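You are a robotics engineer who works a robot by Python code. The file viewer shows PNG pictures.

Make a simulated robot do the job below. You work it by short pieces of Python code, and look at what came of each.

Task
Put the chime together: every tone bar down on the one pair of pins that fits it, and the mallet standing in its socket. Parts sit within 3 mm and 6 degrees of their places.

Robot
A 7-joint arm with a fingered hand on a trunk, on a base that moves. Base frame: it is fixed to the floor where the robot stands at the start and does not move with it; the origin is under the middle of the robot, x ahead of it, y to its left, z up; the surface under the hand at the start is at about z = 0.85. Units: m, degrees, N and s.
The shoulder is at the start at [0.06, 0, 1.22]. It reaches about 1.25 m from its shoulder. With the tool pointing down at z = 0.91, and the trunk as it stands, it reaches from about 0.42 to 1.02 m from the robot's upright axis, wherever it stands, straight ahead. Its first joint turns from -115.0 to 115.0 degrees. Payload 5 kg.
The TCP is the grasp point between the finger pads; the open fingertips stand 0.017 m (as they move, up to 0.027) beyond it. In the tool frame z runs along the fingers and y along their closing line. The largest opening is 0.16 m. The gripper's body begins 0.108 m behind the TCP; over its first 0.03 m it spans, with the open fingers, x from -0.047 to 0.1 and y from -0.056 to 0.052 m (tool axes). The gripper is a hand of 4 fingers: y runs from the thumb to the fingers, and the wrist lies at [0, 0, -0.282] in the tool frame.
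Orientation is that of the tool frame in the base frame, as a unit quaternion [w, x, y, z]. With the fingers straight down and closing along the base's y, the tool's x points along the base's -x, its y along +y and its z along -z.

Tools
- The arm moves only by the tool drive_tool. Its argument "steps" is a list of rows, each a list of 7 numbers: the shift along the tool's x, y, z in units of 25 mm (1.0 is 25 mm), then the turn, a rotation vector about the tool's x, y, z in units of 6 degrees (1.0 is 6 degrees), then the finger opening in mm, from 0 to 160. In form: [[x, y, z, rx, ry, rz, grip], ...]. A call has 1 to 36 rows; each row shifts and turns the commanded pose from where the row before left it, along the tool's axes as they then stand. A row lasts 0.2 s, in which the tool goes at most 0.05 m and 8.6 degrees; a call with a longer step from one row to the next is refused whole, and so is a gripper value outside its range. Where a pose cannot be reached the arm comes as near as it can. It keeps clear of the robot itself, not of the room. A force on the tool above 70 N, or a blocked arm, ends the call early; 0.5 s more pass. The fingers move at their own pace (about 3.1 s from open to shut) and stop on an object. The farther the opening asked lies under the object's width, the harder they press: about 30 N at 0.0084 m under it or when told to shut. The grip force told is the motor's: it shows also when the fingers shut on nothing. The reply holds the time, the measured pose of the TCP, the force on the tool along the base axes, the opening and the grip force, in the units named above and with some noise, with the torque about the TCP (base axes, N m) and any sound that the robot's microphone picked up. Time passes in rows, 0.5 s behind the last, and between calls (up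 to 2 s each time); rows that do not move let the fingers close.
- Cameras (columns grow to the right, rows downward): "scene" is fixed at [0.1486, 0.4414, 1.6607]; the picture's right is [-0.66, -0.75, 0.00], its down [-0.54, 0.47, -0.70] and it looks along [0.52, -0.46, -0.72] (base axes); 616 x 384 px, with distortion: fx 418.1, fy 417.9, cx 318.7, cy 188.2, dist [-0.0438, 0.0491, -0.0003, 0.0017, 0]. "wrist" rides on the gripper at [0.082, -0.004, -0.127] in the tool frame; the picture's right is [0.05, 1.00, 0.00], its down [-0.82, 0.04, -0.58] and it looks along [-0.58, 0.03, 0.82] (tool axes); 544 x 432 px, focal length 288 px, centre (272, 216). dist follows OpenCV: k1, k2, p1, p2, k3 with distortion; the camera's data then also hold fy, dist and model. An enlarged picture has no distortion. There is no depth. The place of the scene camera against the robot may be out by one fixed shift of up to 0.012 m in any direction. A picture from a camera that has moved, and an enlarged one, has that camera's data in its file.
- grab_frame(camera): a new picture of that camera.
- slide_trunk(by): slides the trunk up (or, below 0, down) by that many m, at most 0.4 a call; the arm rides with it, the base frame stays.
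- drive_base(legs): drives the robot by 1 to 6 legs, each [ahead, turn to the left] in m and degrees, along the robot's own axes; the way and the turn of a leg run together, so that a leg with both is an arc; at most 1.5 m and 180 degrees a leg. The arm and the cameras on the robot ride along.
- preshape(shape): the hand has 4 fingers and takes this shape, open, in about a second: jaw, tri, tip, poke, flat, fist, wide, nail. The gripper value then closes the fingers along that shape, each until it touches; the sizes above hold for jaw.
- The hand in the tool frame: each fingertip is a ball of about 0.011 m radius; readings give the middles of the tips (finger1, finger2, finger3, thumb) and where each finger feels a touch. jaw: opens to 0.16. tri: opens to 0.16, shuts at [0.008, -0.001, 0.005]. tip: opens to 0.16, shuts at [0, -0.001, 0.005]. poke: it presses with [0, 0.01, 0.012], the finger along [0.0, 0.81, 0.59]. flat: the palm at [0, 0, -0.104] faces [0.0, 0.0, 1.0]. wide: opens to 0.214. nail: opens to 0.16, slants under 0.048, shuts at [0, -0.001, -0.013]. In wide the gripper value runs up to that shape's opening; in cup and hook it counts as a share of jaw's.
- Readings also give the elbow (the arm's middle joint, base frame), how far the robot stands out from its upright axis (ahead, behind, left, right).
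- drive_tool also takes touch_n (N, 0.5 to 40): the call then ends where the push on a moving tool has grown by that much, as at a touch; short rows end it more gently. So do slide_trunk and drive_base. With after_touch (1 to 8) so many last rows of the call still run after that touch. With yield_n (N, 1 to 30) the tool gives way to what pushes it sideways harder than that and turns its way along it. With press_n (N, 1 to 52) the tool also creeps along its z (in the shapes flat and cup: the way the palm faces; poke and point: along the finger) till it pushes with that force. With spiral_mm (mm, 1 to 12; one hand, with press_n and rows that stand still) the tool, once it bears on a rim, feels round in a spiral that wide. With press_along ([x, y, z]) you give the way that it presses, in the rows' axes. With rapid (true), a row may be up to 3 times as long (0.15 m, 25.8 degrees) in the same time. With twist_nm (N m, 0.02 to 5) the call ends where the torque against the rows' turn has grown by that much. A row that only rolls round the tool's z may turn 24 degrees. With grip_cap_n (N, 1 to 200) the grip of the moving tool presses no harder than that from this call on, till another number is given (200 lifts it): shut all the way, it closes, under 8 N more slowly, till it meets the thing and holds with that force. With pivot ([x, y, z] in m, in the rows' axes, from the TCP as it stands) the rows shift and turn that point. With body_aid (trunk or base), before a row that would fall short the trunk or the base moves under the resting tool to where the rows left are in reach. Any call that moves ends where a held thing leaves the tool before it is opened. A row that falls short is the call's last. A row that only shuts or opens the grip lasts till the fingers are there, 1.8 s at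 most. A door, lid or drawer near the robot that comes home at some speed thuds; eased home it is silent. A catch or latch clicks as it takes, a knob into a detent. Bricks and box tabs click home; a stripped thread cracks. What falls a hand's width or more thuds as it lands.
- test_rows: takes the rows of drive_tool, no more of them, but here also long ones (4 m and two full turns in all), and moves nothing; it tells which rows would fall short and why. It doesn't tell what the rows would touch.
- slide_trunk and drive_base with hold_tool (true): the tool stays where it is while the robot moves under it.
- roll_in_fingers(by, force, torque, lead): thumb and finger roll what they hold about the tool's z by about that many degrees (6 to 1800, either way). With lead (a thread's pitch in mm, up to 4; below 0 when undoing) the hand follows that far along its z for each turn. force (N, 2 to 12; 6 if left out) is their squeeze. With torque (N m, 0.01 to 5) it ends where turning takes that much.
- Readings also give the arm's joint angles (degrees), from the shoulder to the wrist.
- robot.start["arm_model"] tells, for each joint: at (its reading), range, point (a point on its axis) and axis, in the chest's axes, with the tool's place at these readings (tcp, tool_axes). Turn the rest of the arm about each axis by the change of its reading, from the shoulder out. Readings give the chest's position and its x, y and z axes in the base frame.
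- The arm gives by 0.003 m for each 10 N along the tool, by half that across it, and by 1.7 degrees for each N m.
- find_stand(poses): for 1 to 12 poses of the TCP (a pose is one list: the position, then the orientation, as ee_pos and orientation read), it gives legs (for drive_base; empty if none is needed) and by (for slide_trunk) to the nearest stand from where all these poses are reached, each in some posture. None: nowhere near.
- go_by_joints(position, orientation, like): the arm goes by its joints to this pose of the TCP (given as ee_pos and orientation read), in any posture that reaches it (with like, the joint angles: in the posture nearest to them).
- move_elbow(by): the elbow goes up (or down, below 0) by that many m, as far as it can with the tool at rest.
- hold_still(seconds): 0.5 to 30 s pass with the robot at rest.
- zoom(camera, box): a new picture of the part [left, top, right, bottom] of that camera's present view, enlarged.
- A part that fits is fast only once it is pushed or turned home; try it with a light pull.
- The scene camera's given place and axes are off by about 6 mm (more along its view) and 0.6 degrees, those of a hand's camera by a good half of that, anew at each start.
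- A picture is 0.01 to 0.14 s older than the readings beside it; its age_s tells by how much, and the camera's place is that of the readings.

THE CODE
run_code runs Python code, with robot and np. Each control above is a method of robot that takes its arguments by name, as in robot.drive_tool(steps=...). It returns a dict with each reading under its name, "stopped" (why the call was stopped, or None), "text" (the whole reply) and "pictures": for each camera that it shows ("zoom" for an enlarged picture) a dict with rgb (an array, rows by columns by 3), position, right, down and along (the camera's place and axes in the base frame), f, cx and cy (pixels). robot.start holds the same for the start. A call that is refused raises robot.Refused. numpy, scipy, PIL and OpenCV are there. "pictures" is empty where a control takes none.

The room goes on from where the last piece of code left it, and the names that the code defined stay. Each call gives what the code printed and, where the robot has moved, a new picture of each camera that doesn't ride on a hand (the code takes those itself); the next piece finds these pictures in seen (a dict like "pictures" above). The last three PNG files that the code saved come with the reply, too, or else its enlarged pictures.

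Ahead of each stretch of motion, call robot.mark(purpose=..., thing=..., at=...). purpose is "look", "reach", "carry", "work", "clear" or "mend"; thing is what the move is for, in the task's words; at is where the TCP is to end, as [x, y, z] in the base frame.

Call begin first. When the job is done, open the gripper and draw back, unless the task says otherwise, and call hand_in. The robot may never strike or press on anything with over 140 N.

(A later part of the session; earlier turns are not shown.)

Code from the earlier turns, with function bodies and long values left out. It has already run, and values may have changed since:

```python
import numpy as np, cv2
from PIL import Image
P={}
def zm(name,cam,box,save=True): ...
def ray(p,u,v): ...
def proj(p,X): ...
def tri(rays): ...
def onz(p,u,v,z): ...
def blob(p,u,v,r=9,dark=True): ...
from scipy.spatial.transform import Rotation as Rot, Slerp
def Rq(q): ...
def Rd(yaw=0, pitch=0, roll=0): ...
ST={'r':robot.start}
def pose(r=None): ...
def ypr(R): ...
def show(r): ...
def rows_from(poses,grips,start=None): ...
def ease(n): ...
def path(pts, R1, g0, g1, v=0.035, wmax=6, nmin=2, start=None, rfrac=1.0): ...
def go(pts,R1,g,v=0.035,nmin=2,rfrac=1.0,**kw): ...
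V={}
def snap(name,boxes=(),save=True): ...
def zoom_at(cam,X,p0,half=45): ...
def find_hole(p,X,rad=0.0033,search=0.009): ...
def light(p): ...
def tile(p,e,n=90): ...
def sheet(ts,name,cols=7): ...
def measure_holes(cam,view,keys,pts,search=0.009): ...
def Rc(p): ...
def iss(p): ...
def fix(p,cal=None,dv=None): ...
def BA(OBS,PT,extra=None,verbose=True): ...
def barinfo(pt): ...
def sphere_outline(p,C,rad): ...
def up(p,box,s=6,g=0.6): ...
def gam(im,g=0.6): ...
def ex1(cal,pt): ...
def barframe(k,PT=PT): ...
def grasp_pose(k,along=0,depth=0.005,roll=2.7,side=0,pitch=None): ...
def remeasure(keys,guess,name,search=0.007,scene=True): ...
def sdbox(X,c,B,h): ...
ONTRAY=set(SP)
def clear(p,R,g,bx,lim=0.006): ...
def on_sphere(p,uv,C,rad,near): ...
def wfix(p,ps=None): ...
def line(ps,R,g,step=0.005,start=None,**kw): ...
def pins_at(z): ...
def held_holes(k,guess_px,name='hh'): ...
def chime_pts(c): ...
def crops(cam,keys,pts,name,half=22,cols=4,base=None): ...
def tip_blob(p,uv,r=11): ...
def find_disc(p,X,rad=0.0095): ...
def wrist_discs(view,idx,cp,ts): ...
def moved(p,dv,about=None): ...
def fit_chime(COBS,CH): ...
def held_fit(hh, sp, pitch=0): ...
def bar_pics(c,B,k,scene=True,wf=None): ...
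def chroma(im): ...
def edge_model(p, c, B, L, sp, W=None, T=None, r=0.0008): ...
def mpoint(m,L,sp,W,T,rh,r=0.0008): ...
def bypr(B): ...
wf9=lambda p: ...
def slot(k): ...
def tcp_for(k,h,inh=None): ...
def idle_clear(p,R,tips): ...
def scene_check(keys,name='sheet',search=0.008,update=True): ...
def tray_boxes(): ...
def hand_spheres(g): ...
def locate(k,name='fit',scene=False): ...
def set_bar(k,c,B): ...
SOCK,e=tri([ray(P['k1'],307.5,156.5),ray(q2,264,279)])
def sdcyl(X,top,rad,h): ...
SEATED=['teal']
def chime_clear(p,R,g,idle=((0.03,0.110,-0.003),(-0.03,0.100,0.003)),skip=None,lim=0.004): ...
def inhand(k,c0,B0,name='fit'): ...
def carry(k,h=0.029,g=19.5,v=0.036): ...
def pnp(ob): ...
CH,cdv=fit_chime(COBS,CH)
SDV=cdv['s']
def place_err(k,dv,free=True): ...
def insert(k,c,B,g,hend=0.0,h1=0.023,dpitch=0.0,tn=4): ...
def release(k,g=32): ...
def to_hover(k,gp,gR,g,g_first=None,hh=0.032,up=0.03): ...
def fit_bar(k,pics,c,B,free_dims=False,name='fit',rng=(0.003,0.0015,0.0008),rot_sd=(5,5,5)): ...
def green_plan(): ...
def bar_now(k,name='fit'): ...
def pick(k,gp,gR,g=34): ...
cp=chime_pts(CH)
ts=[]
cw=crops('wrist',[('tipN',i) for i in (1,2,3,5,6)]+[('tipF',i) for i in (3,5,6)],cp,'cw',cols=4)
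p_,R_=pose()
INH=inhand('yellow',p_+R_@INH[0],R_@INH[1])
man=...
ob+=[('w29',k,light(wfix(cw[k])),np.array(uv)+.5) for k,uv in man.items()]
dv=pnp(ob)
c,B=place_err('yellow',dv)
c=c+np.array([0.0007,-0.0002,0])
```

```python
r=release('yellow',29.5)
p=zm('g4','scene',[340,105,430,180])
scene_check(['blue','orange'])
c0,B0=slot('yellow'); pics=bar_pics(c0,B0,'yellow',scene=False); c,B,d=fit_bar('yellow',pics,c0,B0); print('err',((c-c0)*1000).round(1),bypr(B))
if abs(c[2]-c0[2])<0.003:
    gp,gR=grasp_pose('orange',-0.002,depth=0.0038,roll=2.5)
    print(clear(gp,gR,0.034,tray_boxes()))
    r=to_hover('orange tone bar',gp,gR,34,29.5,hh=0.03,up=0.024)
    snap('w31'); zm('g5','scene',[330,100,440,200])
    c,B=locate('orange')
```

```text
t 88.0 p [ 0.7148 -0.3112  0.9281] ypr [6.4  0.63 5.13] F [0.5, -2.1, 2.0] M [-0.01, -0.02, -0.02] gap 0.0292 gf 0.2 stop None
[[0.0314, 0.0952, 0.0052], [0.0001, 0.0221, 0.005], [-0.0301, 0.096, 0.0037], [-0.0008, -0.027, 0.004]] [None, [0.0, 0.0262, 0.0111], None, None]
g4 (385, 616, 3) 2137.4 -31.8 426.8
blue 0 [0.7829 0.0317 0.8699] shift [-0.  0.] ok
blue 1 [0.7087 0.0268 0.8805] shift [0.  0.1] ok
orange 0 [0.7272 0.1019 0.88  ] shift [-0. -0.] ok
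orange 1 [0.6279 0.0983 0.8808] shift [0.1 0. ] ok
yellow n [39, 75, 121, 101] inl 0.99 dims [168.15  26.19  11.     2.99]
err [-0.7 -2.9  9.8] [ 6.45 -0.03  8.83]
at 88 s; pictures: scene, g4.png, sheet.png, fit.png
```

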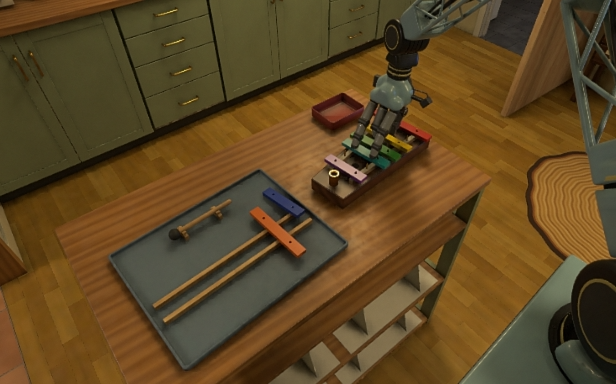

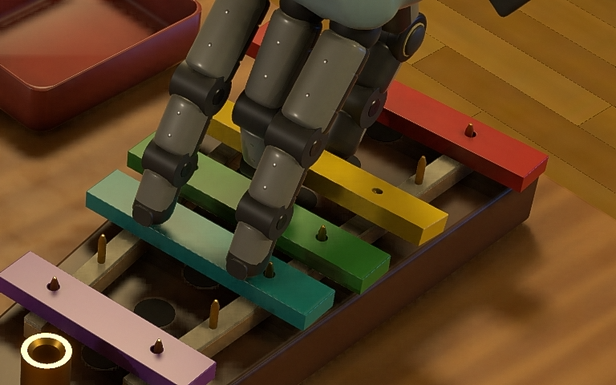

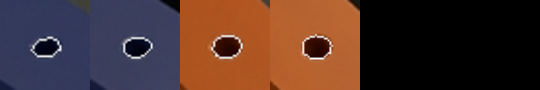

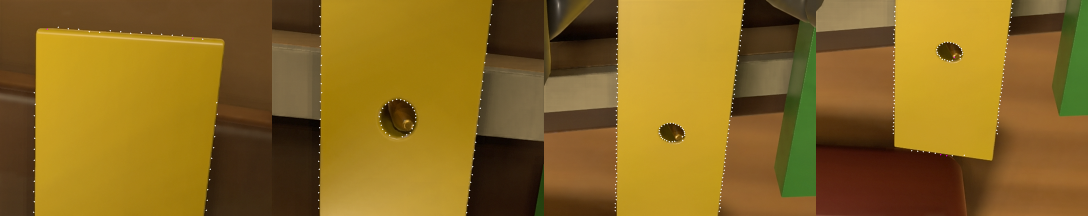

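```python
p_,R_=pose()
robot.mark(purpose='clear',thing='yellow tone bar',at=(p_+[0,0.001,0.016]).tolist())
po=[(p_+np.array(d),R_) for d in ([0,0.0003,0.0015],[0,0.0008,0.003],[0,0.001,0.005],[0,0.001,0.009],[0,0.001,0.016])]
r=robot.drive_tool(steps=rows_from(po,[34]*5)); ST['r']=r; show(r); print(r['fingertips'],r.get('touch'))
p=zm('g4','scene',[340,105,430,180])
c0,B0=slot('yellow'); pics=bar_pics(c0,B0,'yellow',scene=False); c,B,d=fit_bar('yellow',pics,c0,B0); print('err',((c-c0)*1000).round(1),bypr(B))
```

```text
t 89.5 p [ 0.7153 -0.3076  0.9426] ypr [6.4  0.63 5.13] F [0.0, 0.1, 0.9] M [-0.02, 0.06, -0.02] gap 0.0343 gf 0.1 stop None
[[0.0298, 0.112, -0.0044], [0.0004, 0.0291, 0.0074], [-0.0298, 0.1124, -0.0041], [-0.0001, -0.0296, 0.0044]] None
g4 (385, 616, 3) 2137.4 -31.8 426.8
yellow n [48, 82, 118, 93] inl 0.89 dims [168.3   26.15  11.02   3.17]
err [-1.5  0.5  3.1] [ 6.44 -0.06 -0.39]
at 90 s; pictures: scene, g4.png, fit.png
```

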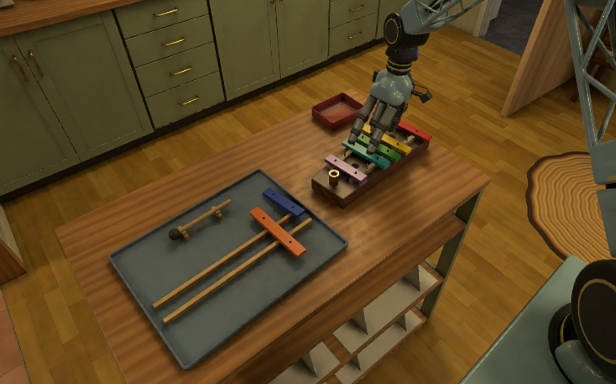

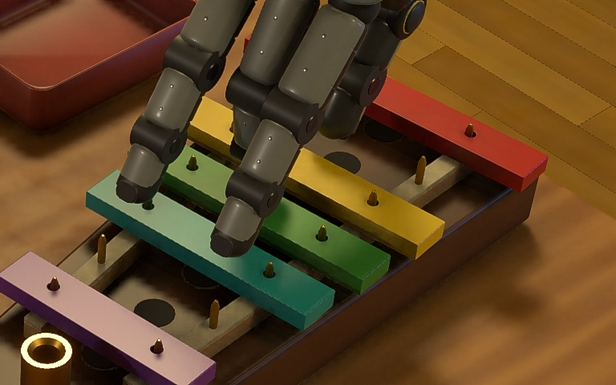

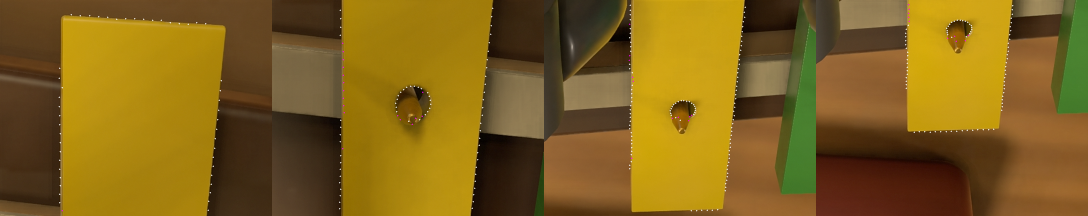

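```python
gp,gR=grasp_pose('orange',-0.002,depth=0.0038,roll=2.5)
print(clear(gp,gR,0.034,tray_boxes()))
r=to_hover('orange tone bar',gp,gR,34,34,hh=0.03,up=0.012)
snap('w31'); zm('g5','scene',[330,100,440,200])
c,B=locate('orange')
```

```text
{'thumb-orange': 3.4, 'finger-orange': 5.5}
t 93.0 p [0.6756 0.0994 0.9131] ypr [ 1.96 -0.41  2.64] F [0.1, 1.0, -0.3] M [0.02, -0.01, 0.02] gap 0.0341 gf 0.0 stop None
[0.6758 0.1008 0.9117] [[0.0302, 0.1253, -0.0157], [0.0004, 0.0278, 0.0067], [-0.0304, 0.1246, -0.0156], [-0.0001, -0.0296, 0.0044]]
g5 (385, 616, 3) 1603.5 52.9 339.6
orange n [36, 84, 120, 98] inl 0.9 dims [179.56  25.99  11.01   3.07]
shift mm [0.  0.2 2.3] ypr [ 2.23 -0.55  1.05] was [ 2.05 -0.48  0.  ]
at 93 s; pictures: scene, w31.png, g5.png, fit.png
```

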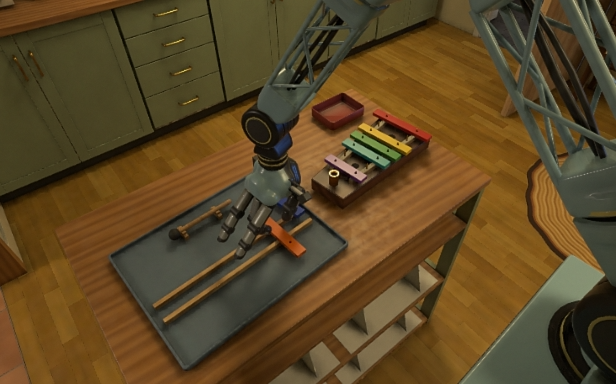

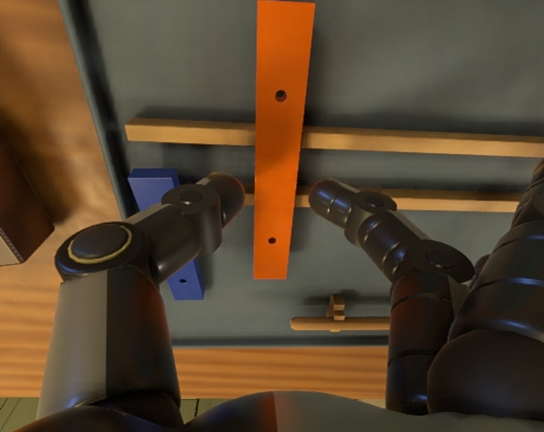

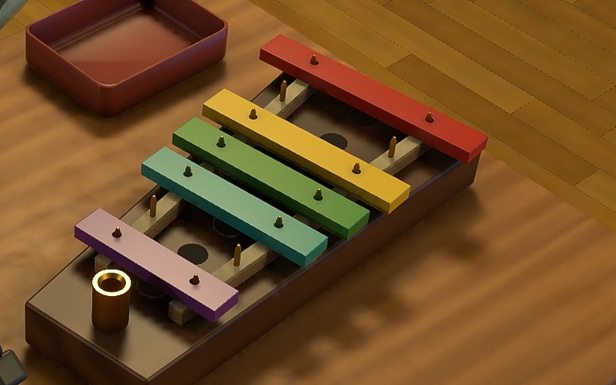

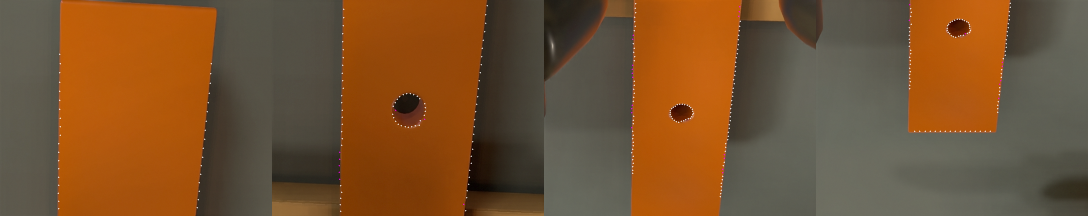

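```python
set_bar('orange',c,Rot.from_euler('z',2.15,degrees=True).as_matrix())
gp,gR=grasp_pose('orange',-0.001,depth=0.0034,roll=2.5)
r=line([gp+[0,0,0.016],gp],gR,34,touch_n=5); print(gp.round(4),r['fingertips'],r.get('touch'))
c,B=locate('orange'); p_,R_=pose(); print('bar top centre in tool',(R_.T@(c-p_)).round(4))
snap('w32')
```

```text
t 94.8 p [0.6774 0.1011 0.8824] ypr [ 1.96 -0.41  2.64] F [-0.3, -0.6, -0.5] M [0.0, 0.01, 0.02] gap 0.0341 gf 0.0 stop None
[0.6768 0.101  0.8843] [[0.0302, 0.1253, -0.0157], [0.0004, 0.0278, 0.0067], [-0.0304, 0.1246, -0.0156], [-0.0001, -0.0296, 0.0044]] None
orange n [31, 75, 132, 85] inl 1.0 dims [179.68  25.93  11.     3.08]
shift mm [-0.4  0.6 -1.6] ypr [ 2.17 -0.52  0.04] was [ 2.15 -0.    0.  ]
bar top centre in tool [ 0.0002 -0.0002  0.0013]
at 95 s; pictures: scene, fit.png, w32.png
```

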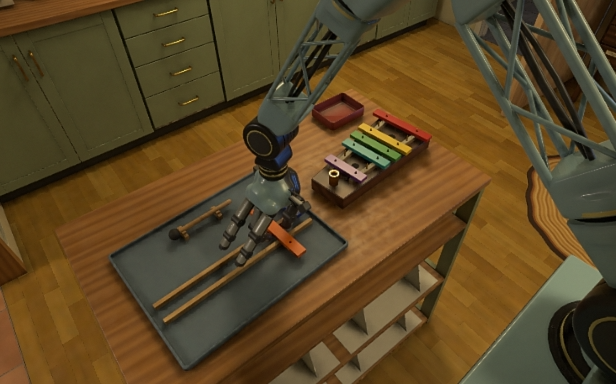

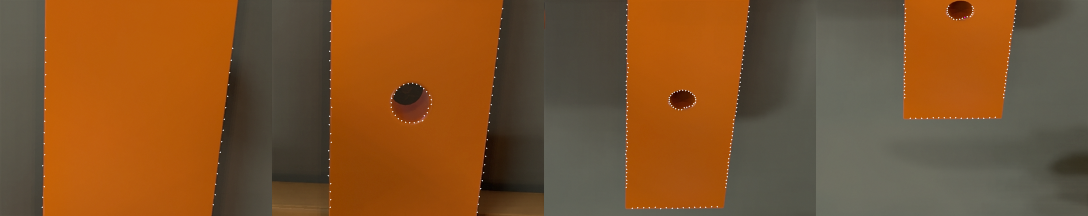

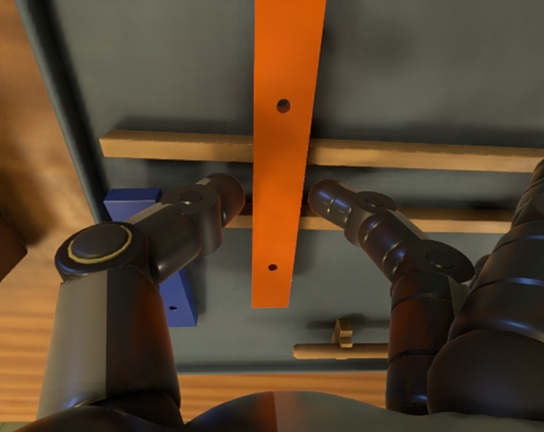

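```python
set_bar('orange',c,B)
r=robot.drive_tool(steps=[[0,0,0,0,0,0,19.5]]); ST['r']=r; show(r); print(r['fingertips'],r.get('touch'))
INH=inhand('orange',*barframe('orange'))
assert r['gripper_force']>8 and -0.003<INH[0][2]<0.003
r=carry('orange',0.031); ONTRAY.discard('orange')
snap('w33')
cp=chime_pts(CH); ts=[]
cw=crops('wrist',[('tipN',i) for i in (2,3,4,6)]+[('tipF',i) for i in (3,4,6)],cp,'cw',cols=4)
p_,R_=pose(); INH=inhand('orange',p_+R_@INH[0],R_@INH[1])
```

```text
t 96.1 p [0.6772 0.101  0.8822] ypr [ 1.96 -0.41  2.64] F [0.2, -0.6, -0.1] M [-0.01, 0.0, 0.01] gap 0.0243 gf 18.8 stop None
[[0.0301, 0.1129, -0.0054], [-0.0007, 0.0206, 0.005], [-0.0301, 0.1134, -0.0057], [0.0002, -0.0226, 0.003]] [None, [0.0, 0.0124, 0.005], None, [0.0004, -0.0133, 0.0024]]
orange n [31, 75, 120, 98] inl 0.99 dims [179.74  25.93  11.     3.09]
in tool [-0.0001 -0.0013  0.0009] bar ypr [ 2.21 -0.61  0.57] hand [ 1.96 -0.41  2.64]
t 100.0 p [ 0.724  -0.3489  0.9506] ypr [6.07 0.33 1.82] F [1.0, 0.6, -1.7] M [-0.01, -0.04, 0.04] gap 0.0235 gf 13.7 stop None
[ 0.7211 -0.3507  0.9477] [6.2  0.19 2.07] [[0.0299, 0.0945, 0.0049], [0.0001, 0.0202, 0.0062], [-0.03, 0.0955, 0.0048], [0.0002, -0.0226, 0.003]] [None, [-0.0007, 0.0133, 0.0051], None, [-0.0003, -0.0134, 0.0035]]
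orange n [31, 75, 119, 97] inl 0.98 dims [179.54  26.2   11.     3.05]
in tool [-0.0003 -0.0011  0.0018] bar ypr [6.26 0.56 0.69] hand [6.07 0.33 1.82]
at 100 s; pictures: scene, w33.png, cw.png, fit.png
```

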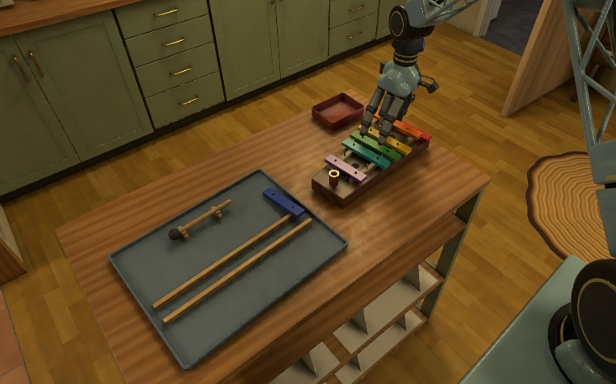

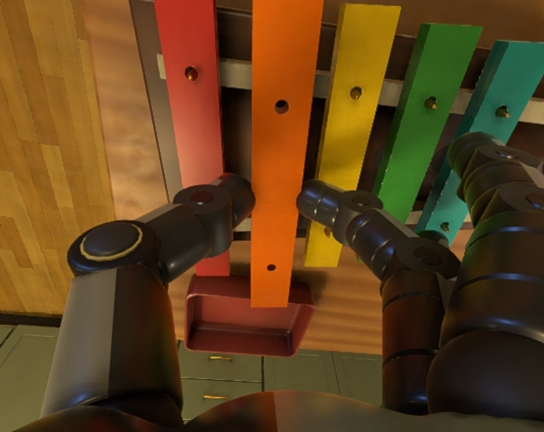

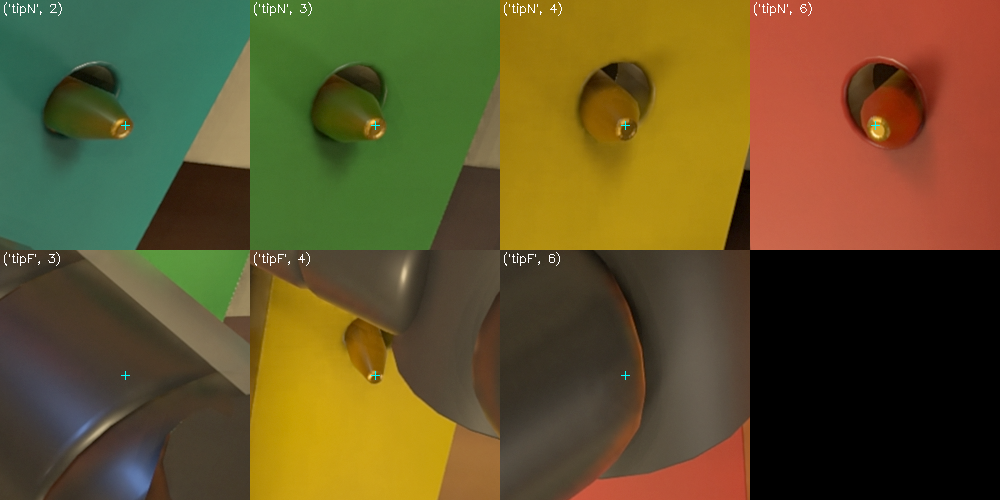

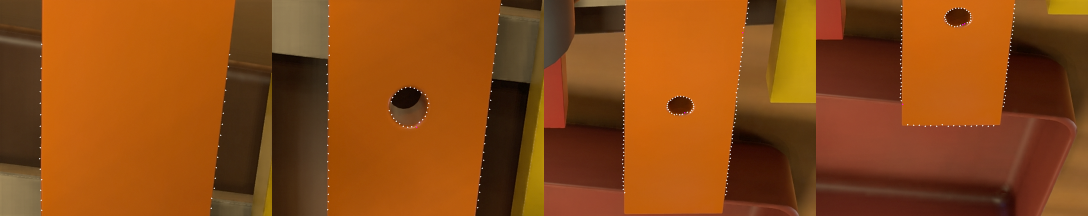

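```python
man={('tipN',2):(121,128),('tipN',3):(124,129),('tipN',4):(126,129),('tipN',6):(128,129),('tipF',4):(124,127)}
ob=[('w33',k,light(wfix(cw[k])),np.array(uv)+.5) for k,uv in man.items()]
dv=pnp(ob)
c,B=place_err('orange',dv)
for k in ('yellow','red','green'):
    c0,B0=slot(k); pics=bar_pics(c0,B0,k,scene=False,wf=lambda p: moved(wfix(p),dv)); cc,BB,d=fit_bar(k,pics,c0,B0,name='fit_'+k,rot_sd=(0.5,1,1)); print('seated err',((cc-c0)*1000).round(1),bypr(BB))
```

```text
pnp [-0.09 -0.48  0.14] [0.1  0.07 0.05] res [0.7 0.1 1.  0.1 0.8]
orange n [31, 76, 119, 97] inl 0.97 dims [179.38  26.2   11.     3.05]
ypr [6.33 0.39 1.23] err [ 2.7  1.7 33.2] slot yaw 6.45
orange n [31, 75, 119, 97, 180] inl 0.95 dims [179.55  26.19  10.89   3.04]
ypr [6.33 0.32 1.15] err [ 2.7  1.7 33.3] slot yaw 6.45
yellow n [51, 85, 72, 70] inl 0.85 dims [167.95  26.07  11.1    3.13]
seated err [-1.   0.3  3.6] [ 6.62 -0.64  0.22]
red n [79, 12, 28] inl 0.86 dims [190.81  25.99  10.95   3.  ]
seated err [ 0.5 -2.1 -2.2] [ 7.2   2.32 -0.14]
green n [45, 86, 26, 7] inl 0.97 dims [156.65  26.03  11.16   3.14]
seated err [-0.7  0.1  3.2] [ 6.64 -0.47  0.15]
at 100 s; pictures: fit_yellow.png, fit_red.png, fit_green.png
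```

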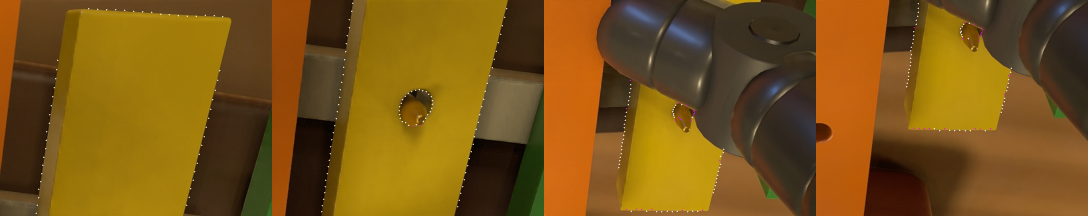

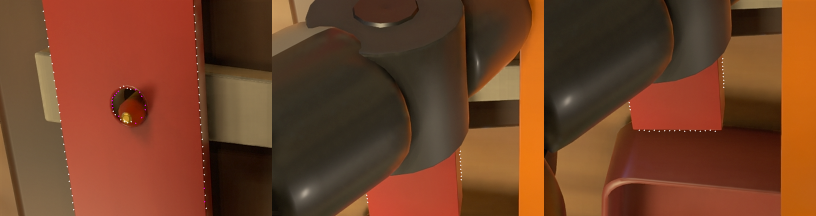

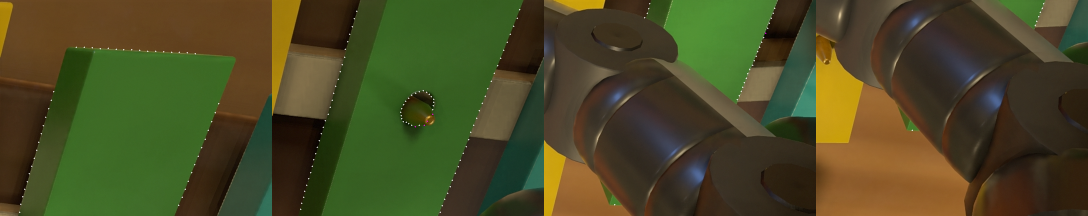

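```python
c=c+np.array([-0.0004,-0.0002,0])
r=insert('orange',c,B,19.5,hend=0.0125,h1=0.0235,tn=3)
snap('w34'); zm('g4','scene',[345,100,435,175])
bar_now('orange')
```

```text
t 102.5 p [ 0.72   -0.3513  0.9314] ypr [6.65 0.04 0.69] F [1.1, 0.9, 0.5] M [-0.04, -0.01, -0.03] gap 0.0232 gf 13.5 stop stopped in row 8: the force on the tool changed by as much as was asked; the commanded pose now lies on the row's line, as far along as the tool got
h reached mm 14.1 xy off [-1.7 -0.9] [None, [-0.0001, 0.0125, 0.0049], None, [-0.0002, -0.0147, 0.0048]]
g4 (385, 616, 3) 2135.1 -56.8 452.2
orange n [182] inl 0.85 dims [179.63  26.03  11.15   2.98]
scene: err [-5.3  7.  20.9] [ 6.44 -0.52 -1.91]
orange n [31, 74, 120, 98] inl 0.97 dims [180.12  26.17  11.     3.07]
wrist: err [-1.1 -0.2 14.1] [ 6.89  0.05 -1.36]
at 102 s; pictures: scene, w34.png, g4.png, fit.png
```

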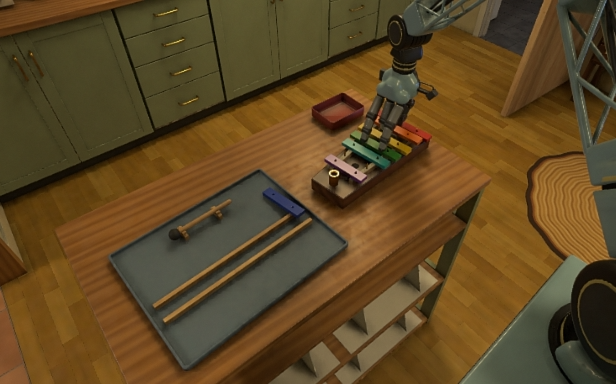

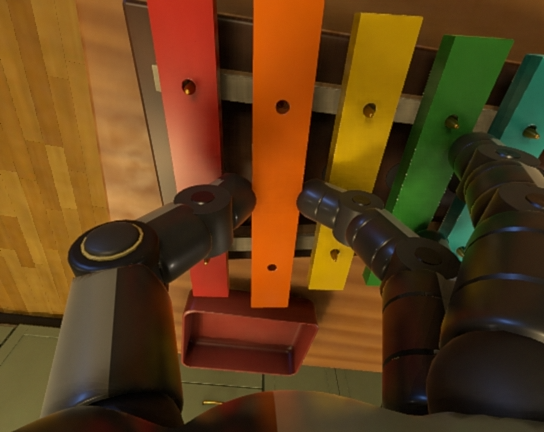

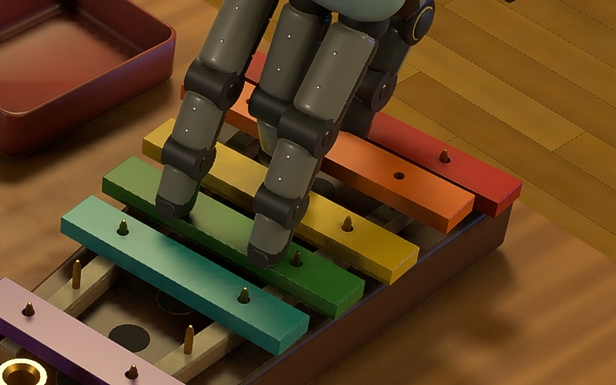

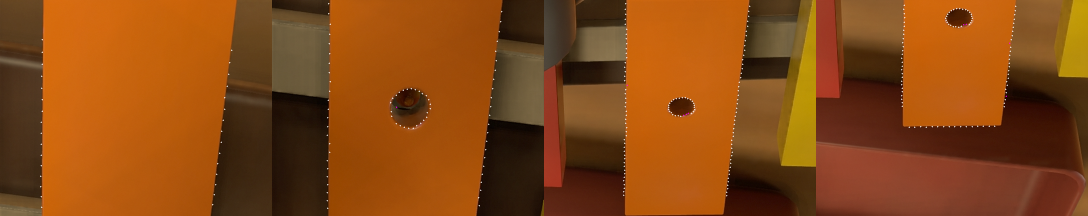

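```python
def release_rise(k):
    p_,R_=pose()
    robot.mark(purpose='clear',thing=k+' tone bar',at=(p_+[0,0,0.016]).tolist())
    po=[(p_+np.array([0,0,z]),R_) for z in (0.0003,0.0008,0.002,0.004,0.008,0.016)]
    r=robot.drive_tool(steps=rows_from(po,[34]*6)); ST['r']=r; show(r); print(r['fingertips'],r.get('touch')); SEATED.append(k)
    c0,B0=slot(k); c0=c0+[0,0,0.002]; pics=bar_pics(c0,B0,k,scene=False); c,B,d=fit_bar(k,pics,c0,B0); print('err',((c-c0)*1000).round(1),bypr(B)); return r
r=release_rise('orange')
zm('g4','scene',[345,100,435,175])
scene_check(['blue'])
```

```text
t 105.0 p [ 0.7194 -0.3518  0.9469] ypr [6.65 0.04 0.69] F [0.6, -0.9, 0.0] M [0.0, -0.03, -0.01] gap 0.0355 gf 0.0 stop None
[[0.0305, 0.1171, -0.0092], [0.0006, 0.0272, 0.0063], [-0.03, 0.115, -0.007], [0.0011, -0.0297, 0.0036]] None
orange n [37, 80, 117, 96] inl 0.95 dims [180.13  26.11  11.     3.13]
err [-0.6 -0.7  1.7] [ 6.48 -0.29  0.09]
g4 (385, 616, 3) 2135.1 -56.8 452.2
blue 0 [0.7829 0.0316 0.8699] shift [ 0. -0.] ok
blue 1 [0.7087 0.0267 0.8805] shift [ 0. -0.] ok
at 105 s; pictures: scene, fit.png, g4.png, sheet.png
```

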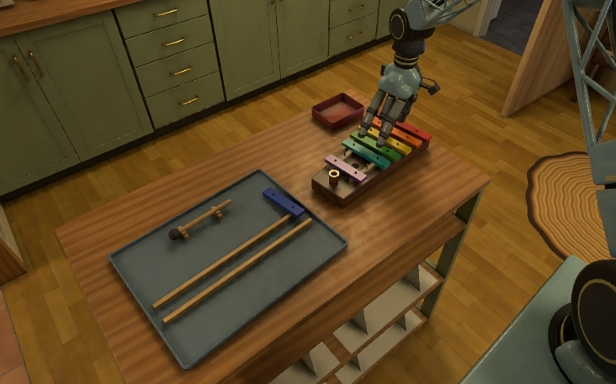

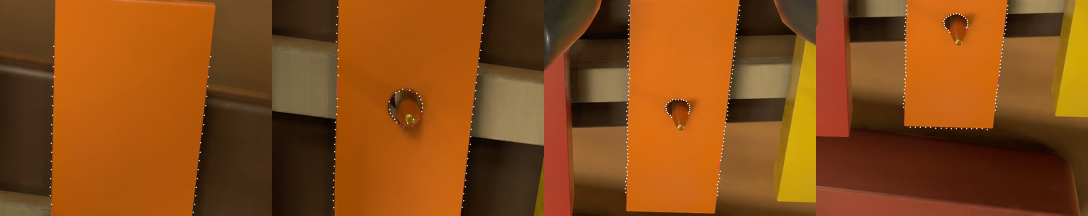

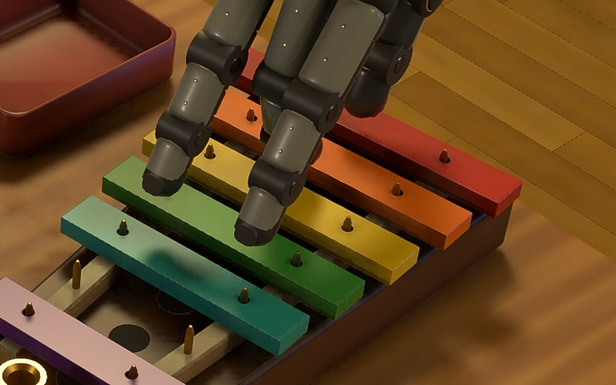

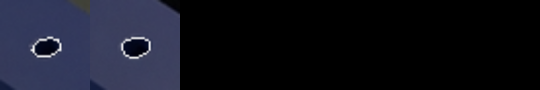

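```python
p=fix(zm('r1','scene',[255,160,355,260],save=False)); q=up(wfix(P['w31'],V['w31']['pose']),[20,0,220,260],s=3); q2=fix(P['c2'])
ims=[]
for pp in (p,q,q2):
    im=gam(pp['rgb'],0.7)
    for y0,z0,col in ((0.0,0.872,(255,0,0)),(0.01,0.872,(0,255,0)),(0.0,0.856,(0,200,255))):
        for x in np.arange(0.56,0.86,0.01):
            u,v=proj(pp,[x,y0+(x-0.745)*0.025,z0])[0]; cv2.circle(im,(int(u),int(v)),1,col,-1)
    ims.append(im)
for i,im in enumerate(ims): Image.fromarray(im).save('rim%d.png'%i)
```

```text
r1 (385, 616, 3) 1604.9 360.9 108.5
at 105 s; pictures: rim0.png, rim1.png, rim2.png
```

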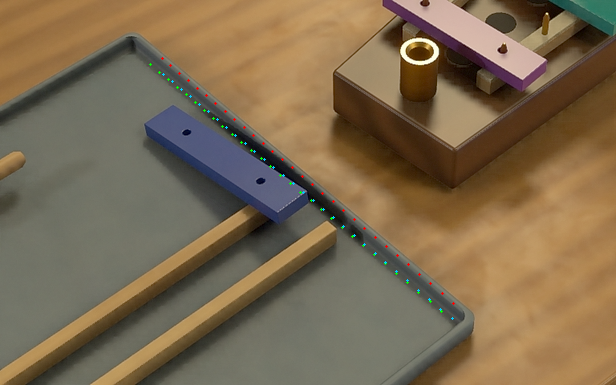

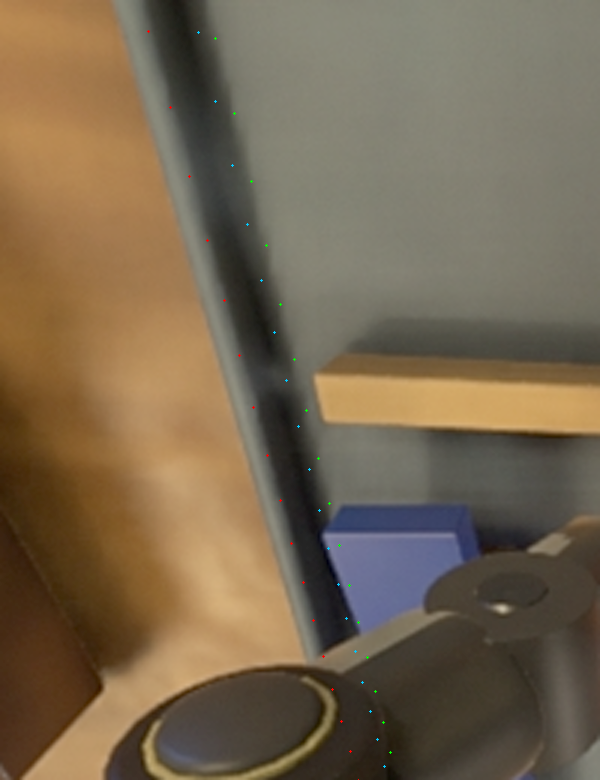

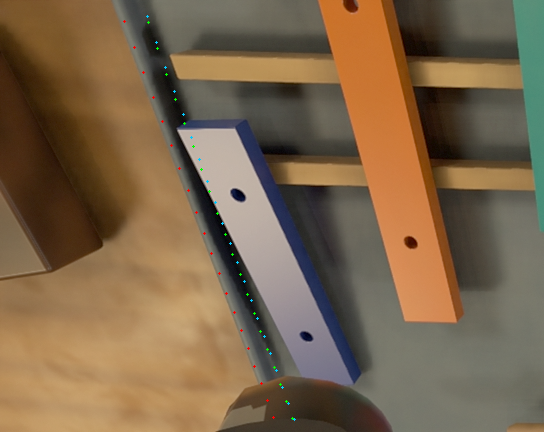

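```python
gp,gR=grasp_pose('blue',0,depth=0.0035,roll=2.5,side=0.006)
r=to_hover('blue tone bar',gp,gR,34,34,hh=0.036,up=0.012)
snap('w35'); 
c,B=locate('blue')
P['r2']=wfix(zm('r2','wrist',[170,20,330,150]))
```

```text
t 108.5 p [0.747 0.036 0.912] ypr [ 3.86 -7.94  2.68] F [0.0, 0.3, -0.4] M [-0.01, -0.05, 0.04] gap 0.0346 gf 0.1 stop None
[0.7457 0.036  0.9127] [[0.0307, 0.1252, -0.0151], [0.0006, 0.0272, 0.0063], [-0.03, 0.1241, -0.0158], [0.0011, -0.0297, 0.0036]]
blue n [56, 91, 122, 98] inl 0.98 dims [133.7   26.09  10.92   3.04]
shift mm [-0.4  0.5  0.4] ypr [ 3.93 -6.8   0.55] was [ 3.79 -8.18  0.  ]
r2 (432, 544, 3) 956.9 345.1 651.3
at 108 s; pictures: scene, w35.png, fit.png, r2.png
```

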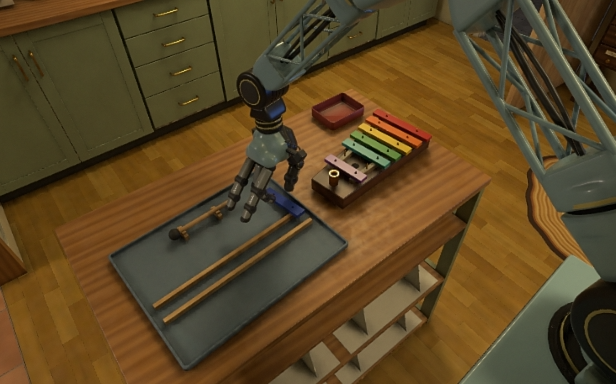

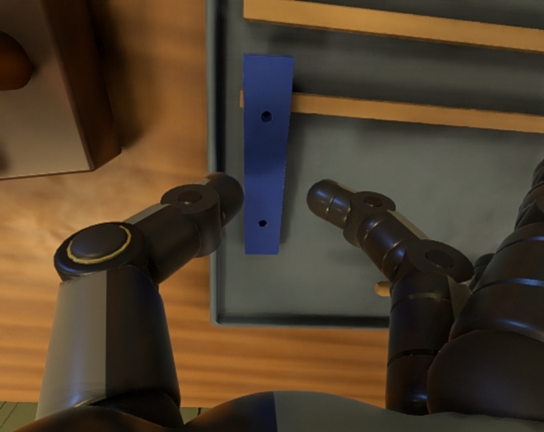

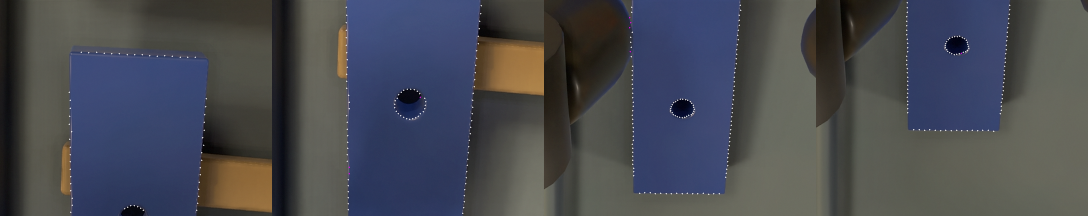

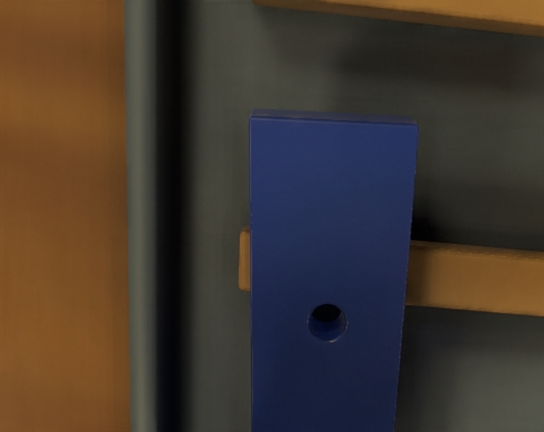

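```python
def plane(p,a,b):
    o,d1=ray(p,*a); _,d2=ray(p,*b); n=np.cross(d1,d2); return o,n/np.linalg.norm(n)
o1,n1=plane(P['r2'],(125,0),(131,430)); o2,n2=plane(q,(113,0),(305,660))
for x in (0.66,0.745):
    yz=np.linalg.solve(np.array([n1[1:],n2[1:]]),[n1@o1-n1[0]*x,n2@o2-n2[0]*x]); print(x,'outer edge',yz.round(4))
print('inner top',onz(P['r2'],157,400,yz[1]).round(4),'foot',onz(P['r2'],185,400,0.856).round(4),'bar edge',onz(P['r2'],251,400,0.878).round(4))
```

```text
0.66 outer edge [-0.0092  0.8668]
0.745 outer edge [-0.0073  0.8671]
inner top [ 0.7275 -0.0027  0.8671] foot [0.7296 0.0015 0.856 ] bar edge [0.7232 0.0151 0.878 ]
at 108 s; pictures: none, as the robot has not moved
```

```python
c0,B0=barframe('blue'); set_bar('blue',c0+[-0.0003,0.0004,0.0008],B0)
def bp(side,depth): return grasp_pose('blue',0,depth=depth,roll=2.5,side=side)[0]
gR=grasp_pose('blue',0,roll=2.5)[1]
wp=[bp(0.0053,-0.015),bp(0.0053,-0.0058),bp(0.011,-0.0053),bp(0.0168,-0.0053),bp(0.0135,-0.0045),bp(0.0128,0.0),bp(0.0128,0.0033)]
robot.mark(purpose='reach',thing='blue tone bar',at=wp[-1].tolist())
r=line(wp,gR,34,step=0.005,touch_n=7); print(wp[-1].round(4),r['fingertips'],r.get('touch'))
snap('w36')
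c0,B0=barframe('blue'); set_bar('blue',c0+B0[:,1]*0.0085,B0)
c,B=locate('blue'); p_,R_=pose(); print('bar top centre in tool',(R_.T@(c-p_)).round(4))
```

```text
t 111.5 p [0.7459 0.0425 0.8791] ypr [ 3.27 -8.31  2.31] F [0.1, -0.7, -0.5] M [-0.02, 0.0, 0.02] gap 0.0346 gf 0.0 stop None
[0.745  0.0432 0.8777] [[0.0307, 0.1252, -0.0151], [0.0006, 0.0272, 0.0063], [-0.03, 0.1241, -0.0158], [0.0011, -0.0297, 0.0036]] None
blue n [42, 81, 121, 95] inl 1.0 dims [134.55  25.99  11.     3.03]
shift mm [ 0.5 -0.2  0.4] ypr [ 0.07 -7.7  -0.21] was [ 3.79 -8.18  0.  ]
bar top centre in tool [ 0.0004 -0.0047  0.0026]
at 112 s; pictures: scene, w36.png, fit.png
```

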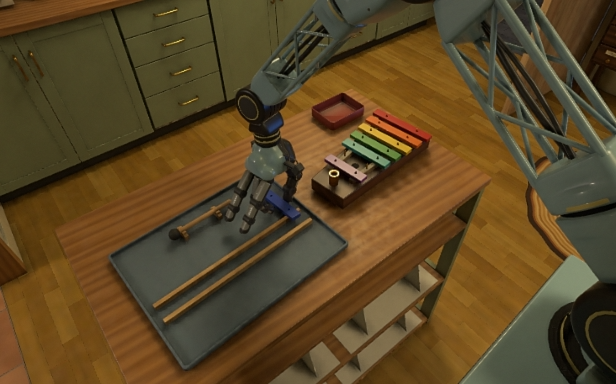

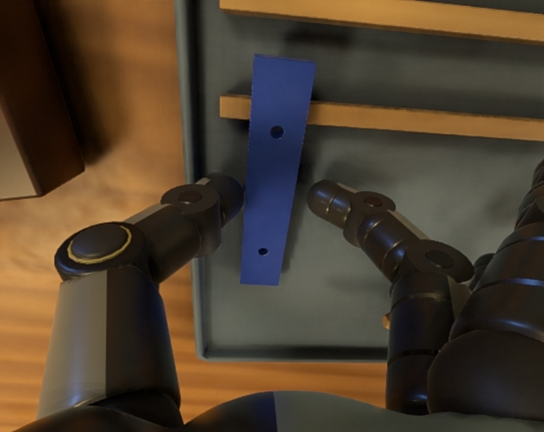

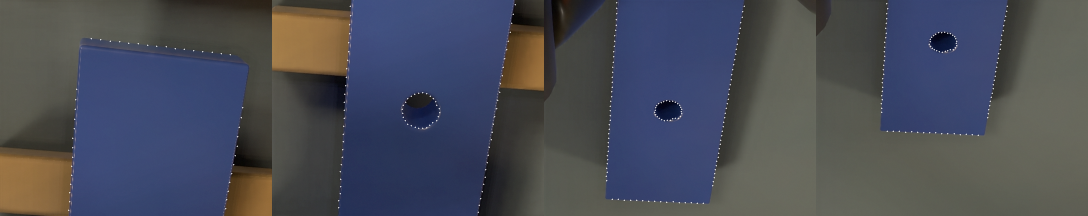

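```python
set_bar('blue',c,B)
r=robot.drive_tool(steps=[[0,0,0.035,0,0,2.3/6,34],[0,0,0,0,0,0,19.5]]); ST['r']=r; show(r); print(r['fingertips'],r.get('touch'))
c0,B0=barframe('blue'); INH=inhand('blue',c0+B0[:,1]*0.003,B0)
snap('w37')
```

```text
t 113.0 p [0.7448 0.0447 0.8777] ypr [ 1.43 -8.35  2.29] F [-0.2, -0.9, 1.3] M [0.0, -0.02, 0.03] gap 0.0241 gf 18.8 stop None
[[0.0295, 0.1109, -0.0037], [0.0007, 0.0192, 0.0045], [-0.0306, 0.112, -0.0039], [0.0001, -0.0228, 0.0031]] [None, [-0.0001, 0.0115, 0.0053], None, [0.0, -0.014, 0.004]]
blue n [45, 80, 118, 92] inl 1.0 dims [134.56  25.98  11.     3.05]
in tool [ 0.0003 -0.0019  0.0009] bar ypr [ 0.68 -7.76  0.02] hand [ 1.43 -8.35  2.29]
at 113 s; pictures: scene, fit.png, w37.png
```

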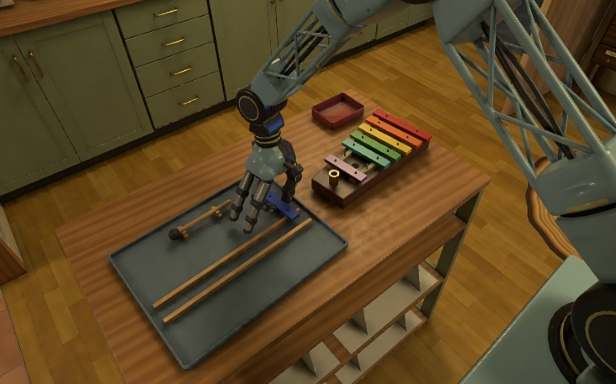

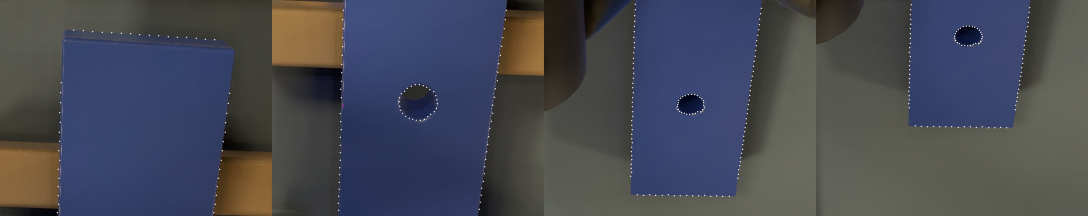

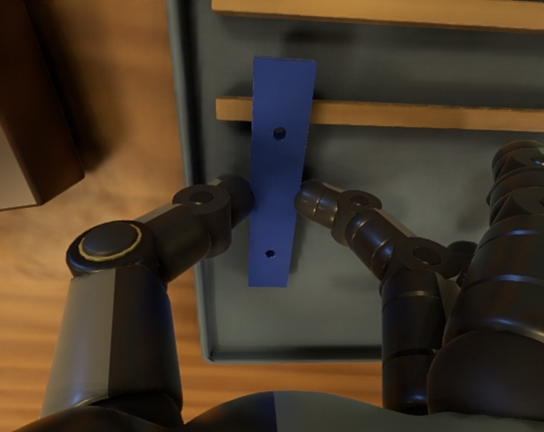

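```python
P['pb']=moved(fix(zm('pb','scene',[340,155,376,180],save=False)),SDV)
r=carry('blue',0.032,v=0.03); ONTRAY.discard('blue')
snap('w38')
cp=chime_pts(CH); ts=[]
cw=crops('wrist',[('tipN',i) for i in (0,2,3,4)]+[('tipF',i) for i in (0,2,3,4)],cp,'cw',cols=4)
p_,R_=pose(); INH=inhand('blue',p_+R_@INH[0],R_@INH[1])
```

```text
pb (385, 616, 3) 6355.3 -289.5 507.5
t 116.1 p [ 0.7012 -0.1845  0.9505] ypr [ 6.66 -0.7   1.76] F [0.7, 0.0, -0.7] M [0.0, -0.04, 0.02] gap 0.0232 gf 13.1 stop None
[ 0.7025 -0.1831  0.9487] [ 7.2  -0.59  2.17] [[0.0301, 0.0951, 0.0048], [0.0006, 0.0197, 0.0063], [-0.0295, 0.0999, 0.0025], [0.0005, -0.0243, 0.0037]] [None, [0.0, 0.0126, 0.0049], None, [-0.0003, -0.0142, 0.005]]
blue n [32, 83, 114, 88] inl 1.0 dims [134.66  25.97  11.     3.03]
in tool [ 0.0003 -0.0018  0.0012] bar ypr [ 5.92 -0.43 -1.04] hand [ 6.66 -0.7   1.76]
at 116 s; pictures: scene, w38.png, cw.png, fit.png
```

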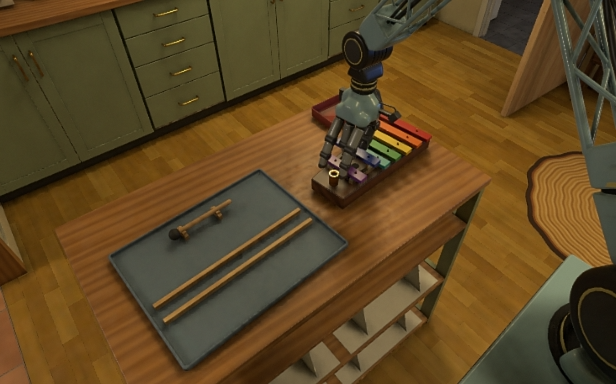

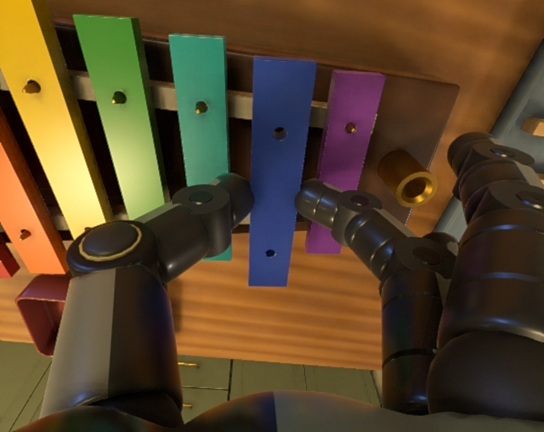

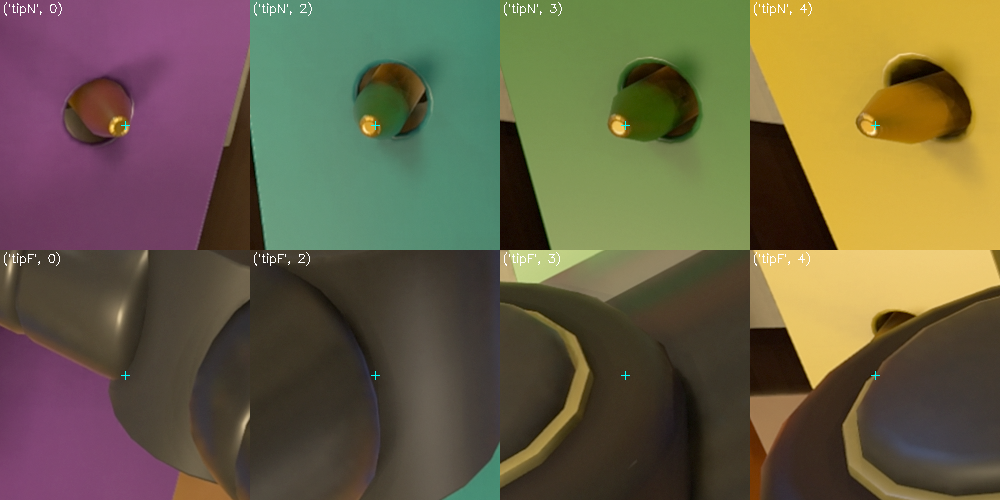

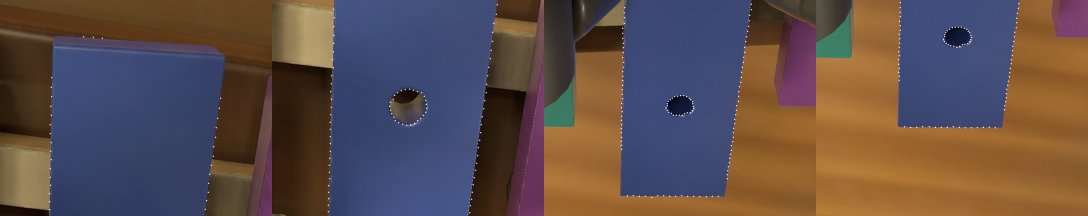

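```python
man={('tipN',0):(118,126),('tipN',2):(119,125),('tipN',3):(118,125),('tipN',4):(118,124)}
ob=[('w38',k,light(wfix(cw[k])),np.array(uv)+.5) for k,uv in man.items()]
dv=pnp(ob)
c,B=place_err('blue',dv)
P['k3']=moved(wfix(zm('k3','wrist',[365,140,455,212])),dv); print(proj(P['k3'],SOCK))
p_,R_=pose(); inh=(R_.T@(c-p_-dv[:3]),R_.T@B)
for h in (0.016,0.013): print(h,chime_clear(*tcp_for('blue',h,inh),0.0236,idle=(ST['r']['fingertips'][0],ST['r']['fingertips'][2]),lim=0.008))
im=gam(P['pb']['rgb'],0.8)
for i in (0,1,2):
    for dz,col in ((0,(255,0,0)),(0.002,(0,255,0)),(0.02,(0,255,255))):
        u,v=proj(P['pb'],cp[('baseN',i)]+[0,0,dz])[0]; cv2.circle(im,(int(u),int(v)),1,col,-1)
Image.fromarray(im).save('pb.png')
```

```text
pnp [-0.13  0.47  0.14] [0.02 0.   0.06] res [0.2 0.2 0.3 0.2]
blue n [31, 82, 115, 88] inl 1.0 dims [134.63  25.98  11.     3.04]
ypr [ 5.98 -0.45 -0.89] err [-1.5 -0.8 33.7] slot yaw 6.45
blue n [32, 83, 115, 88, 110] inl 0.97 dims [134.67  26.05  11.22   3.03]
ypr [ 5.93  0.03 -1.08] err [-1.2 -0.7 32.8] slot yaw 6.45
k3 (432, 544, 3) 1727.7 -556.0 456.0
[[307.2506288  299.19184054]]
0.016 {'thumb-teal': 2.8, 'finger-purple': 4.7}
0.013 {'thumb-teal': 0.2, 'finger-purple': 2.0}
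at 116 s; pictures: fit.png, k3.png, pb.png
```

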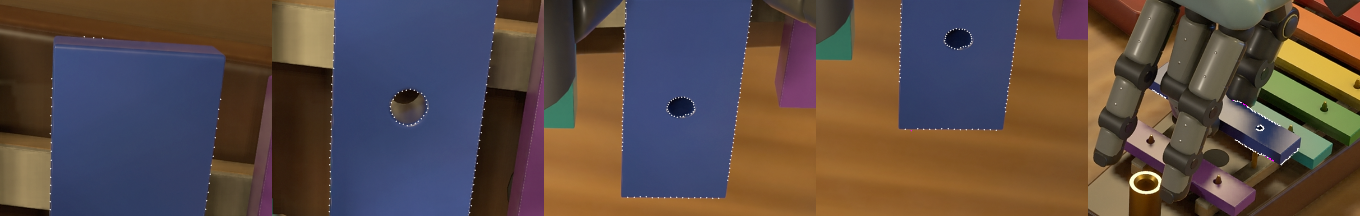

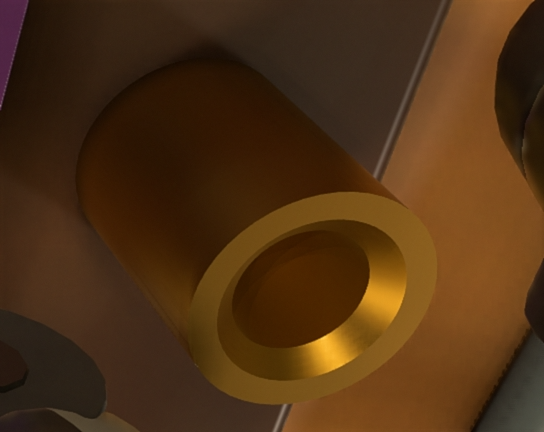

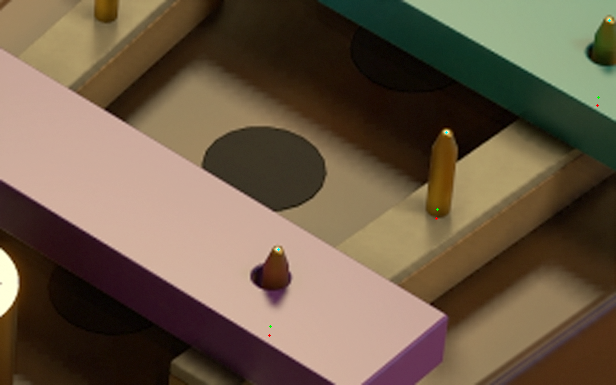

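```python
r=insert('blue',c,B,19.5,hend=0.0125,h1=0.0235,tn=3)
snap('w39'); zm('g4','scene',[320,125,410,195])
bar_now('blue')
```

```text
t 118.4 p [ 0.7037 -0.1829  0.9344] ypr [ 7.71 -0.59  3.14] F [-0.9, 0.0, -0.7] M [-0.03, 0.03, 0.0] gap 0.0234 gf 13.7 stop stopped in row 8: the force on the tool changed by as much as was asked; the commanded pose now lies on the row's line, as far along as the tool got
h reached mm 16.7 xy off [1.3 1. ] [None, [0.0002, 0.0118, 0.0043], None, [0.0001, -0.0142, 0.0038]]
g4 (385, 616, 3) 2294.4 53.6 347.4
blue n [104] inl 0.97 dims [134.38  26.01  11.03   2.98]
scene: err [-17.   21.6  42. ] [ 6.48 -0.11  0.02]
blue n [43, 82, 114, 88] inl 0.99 dims [134.67  25.98  10.98   3.05]
wrist: err [ 1.2  0.5 17.4] [ 6.8  -0.44 -0.12]
at 118 s; pictures: scene, w39.png, g4.png, fit.png
```

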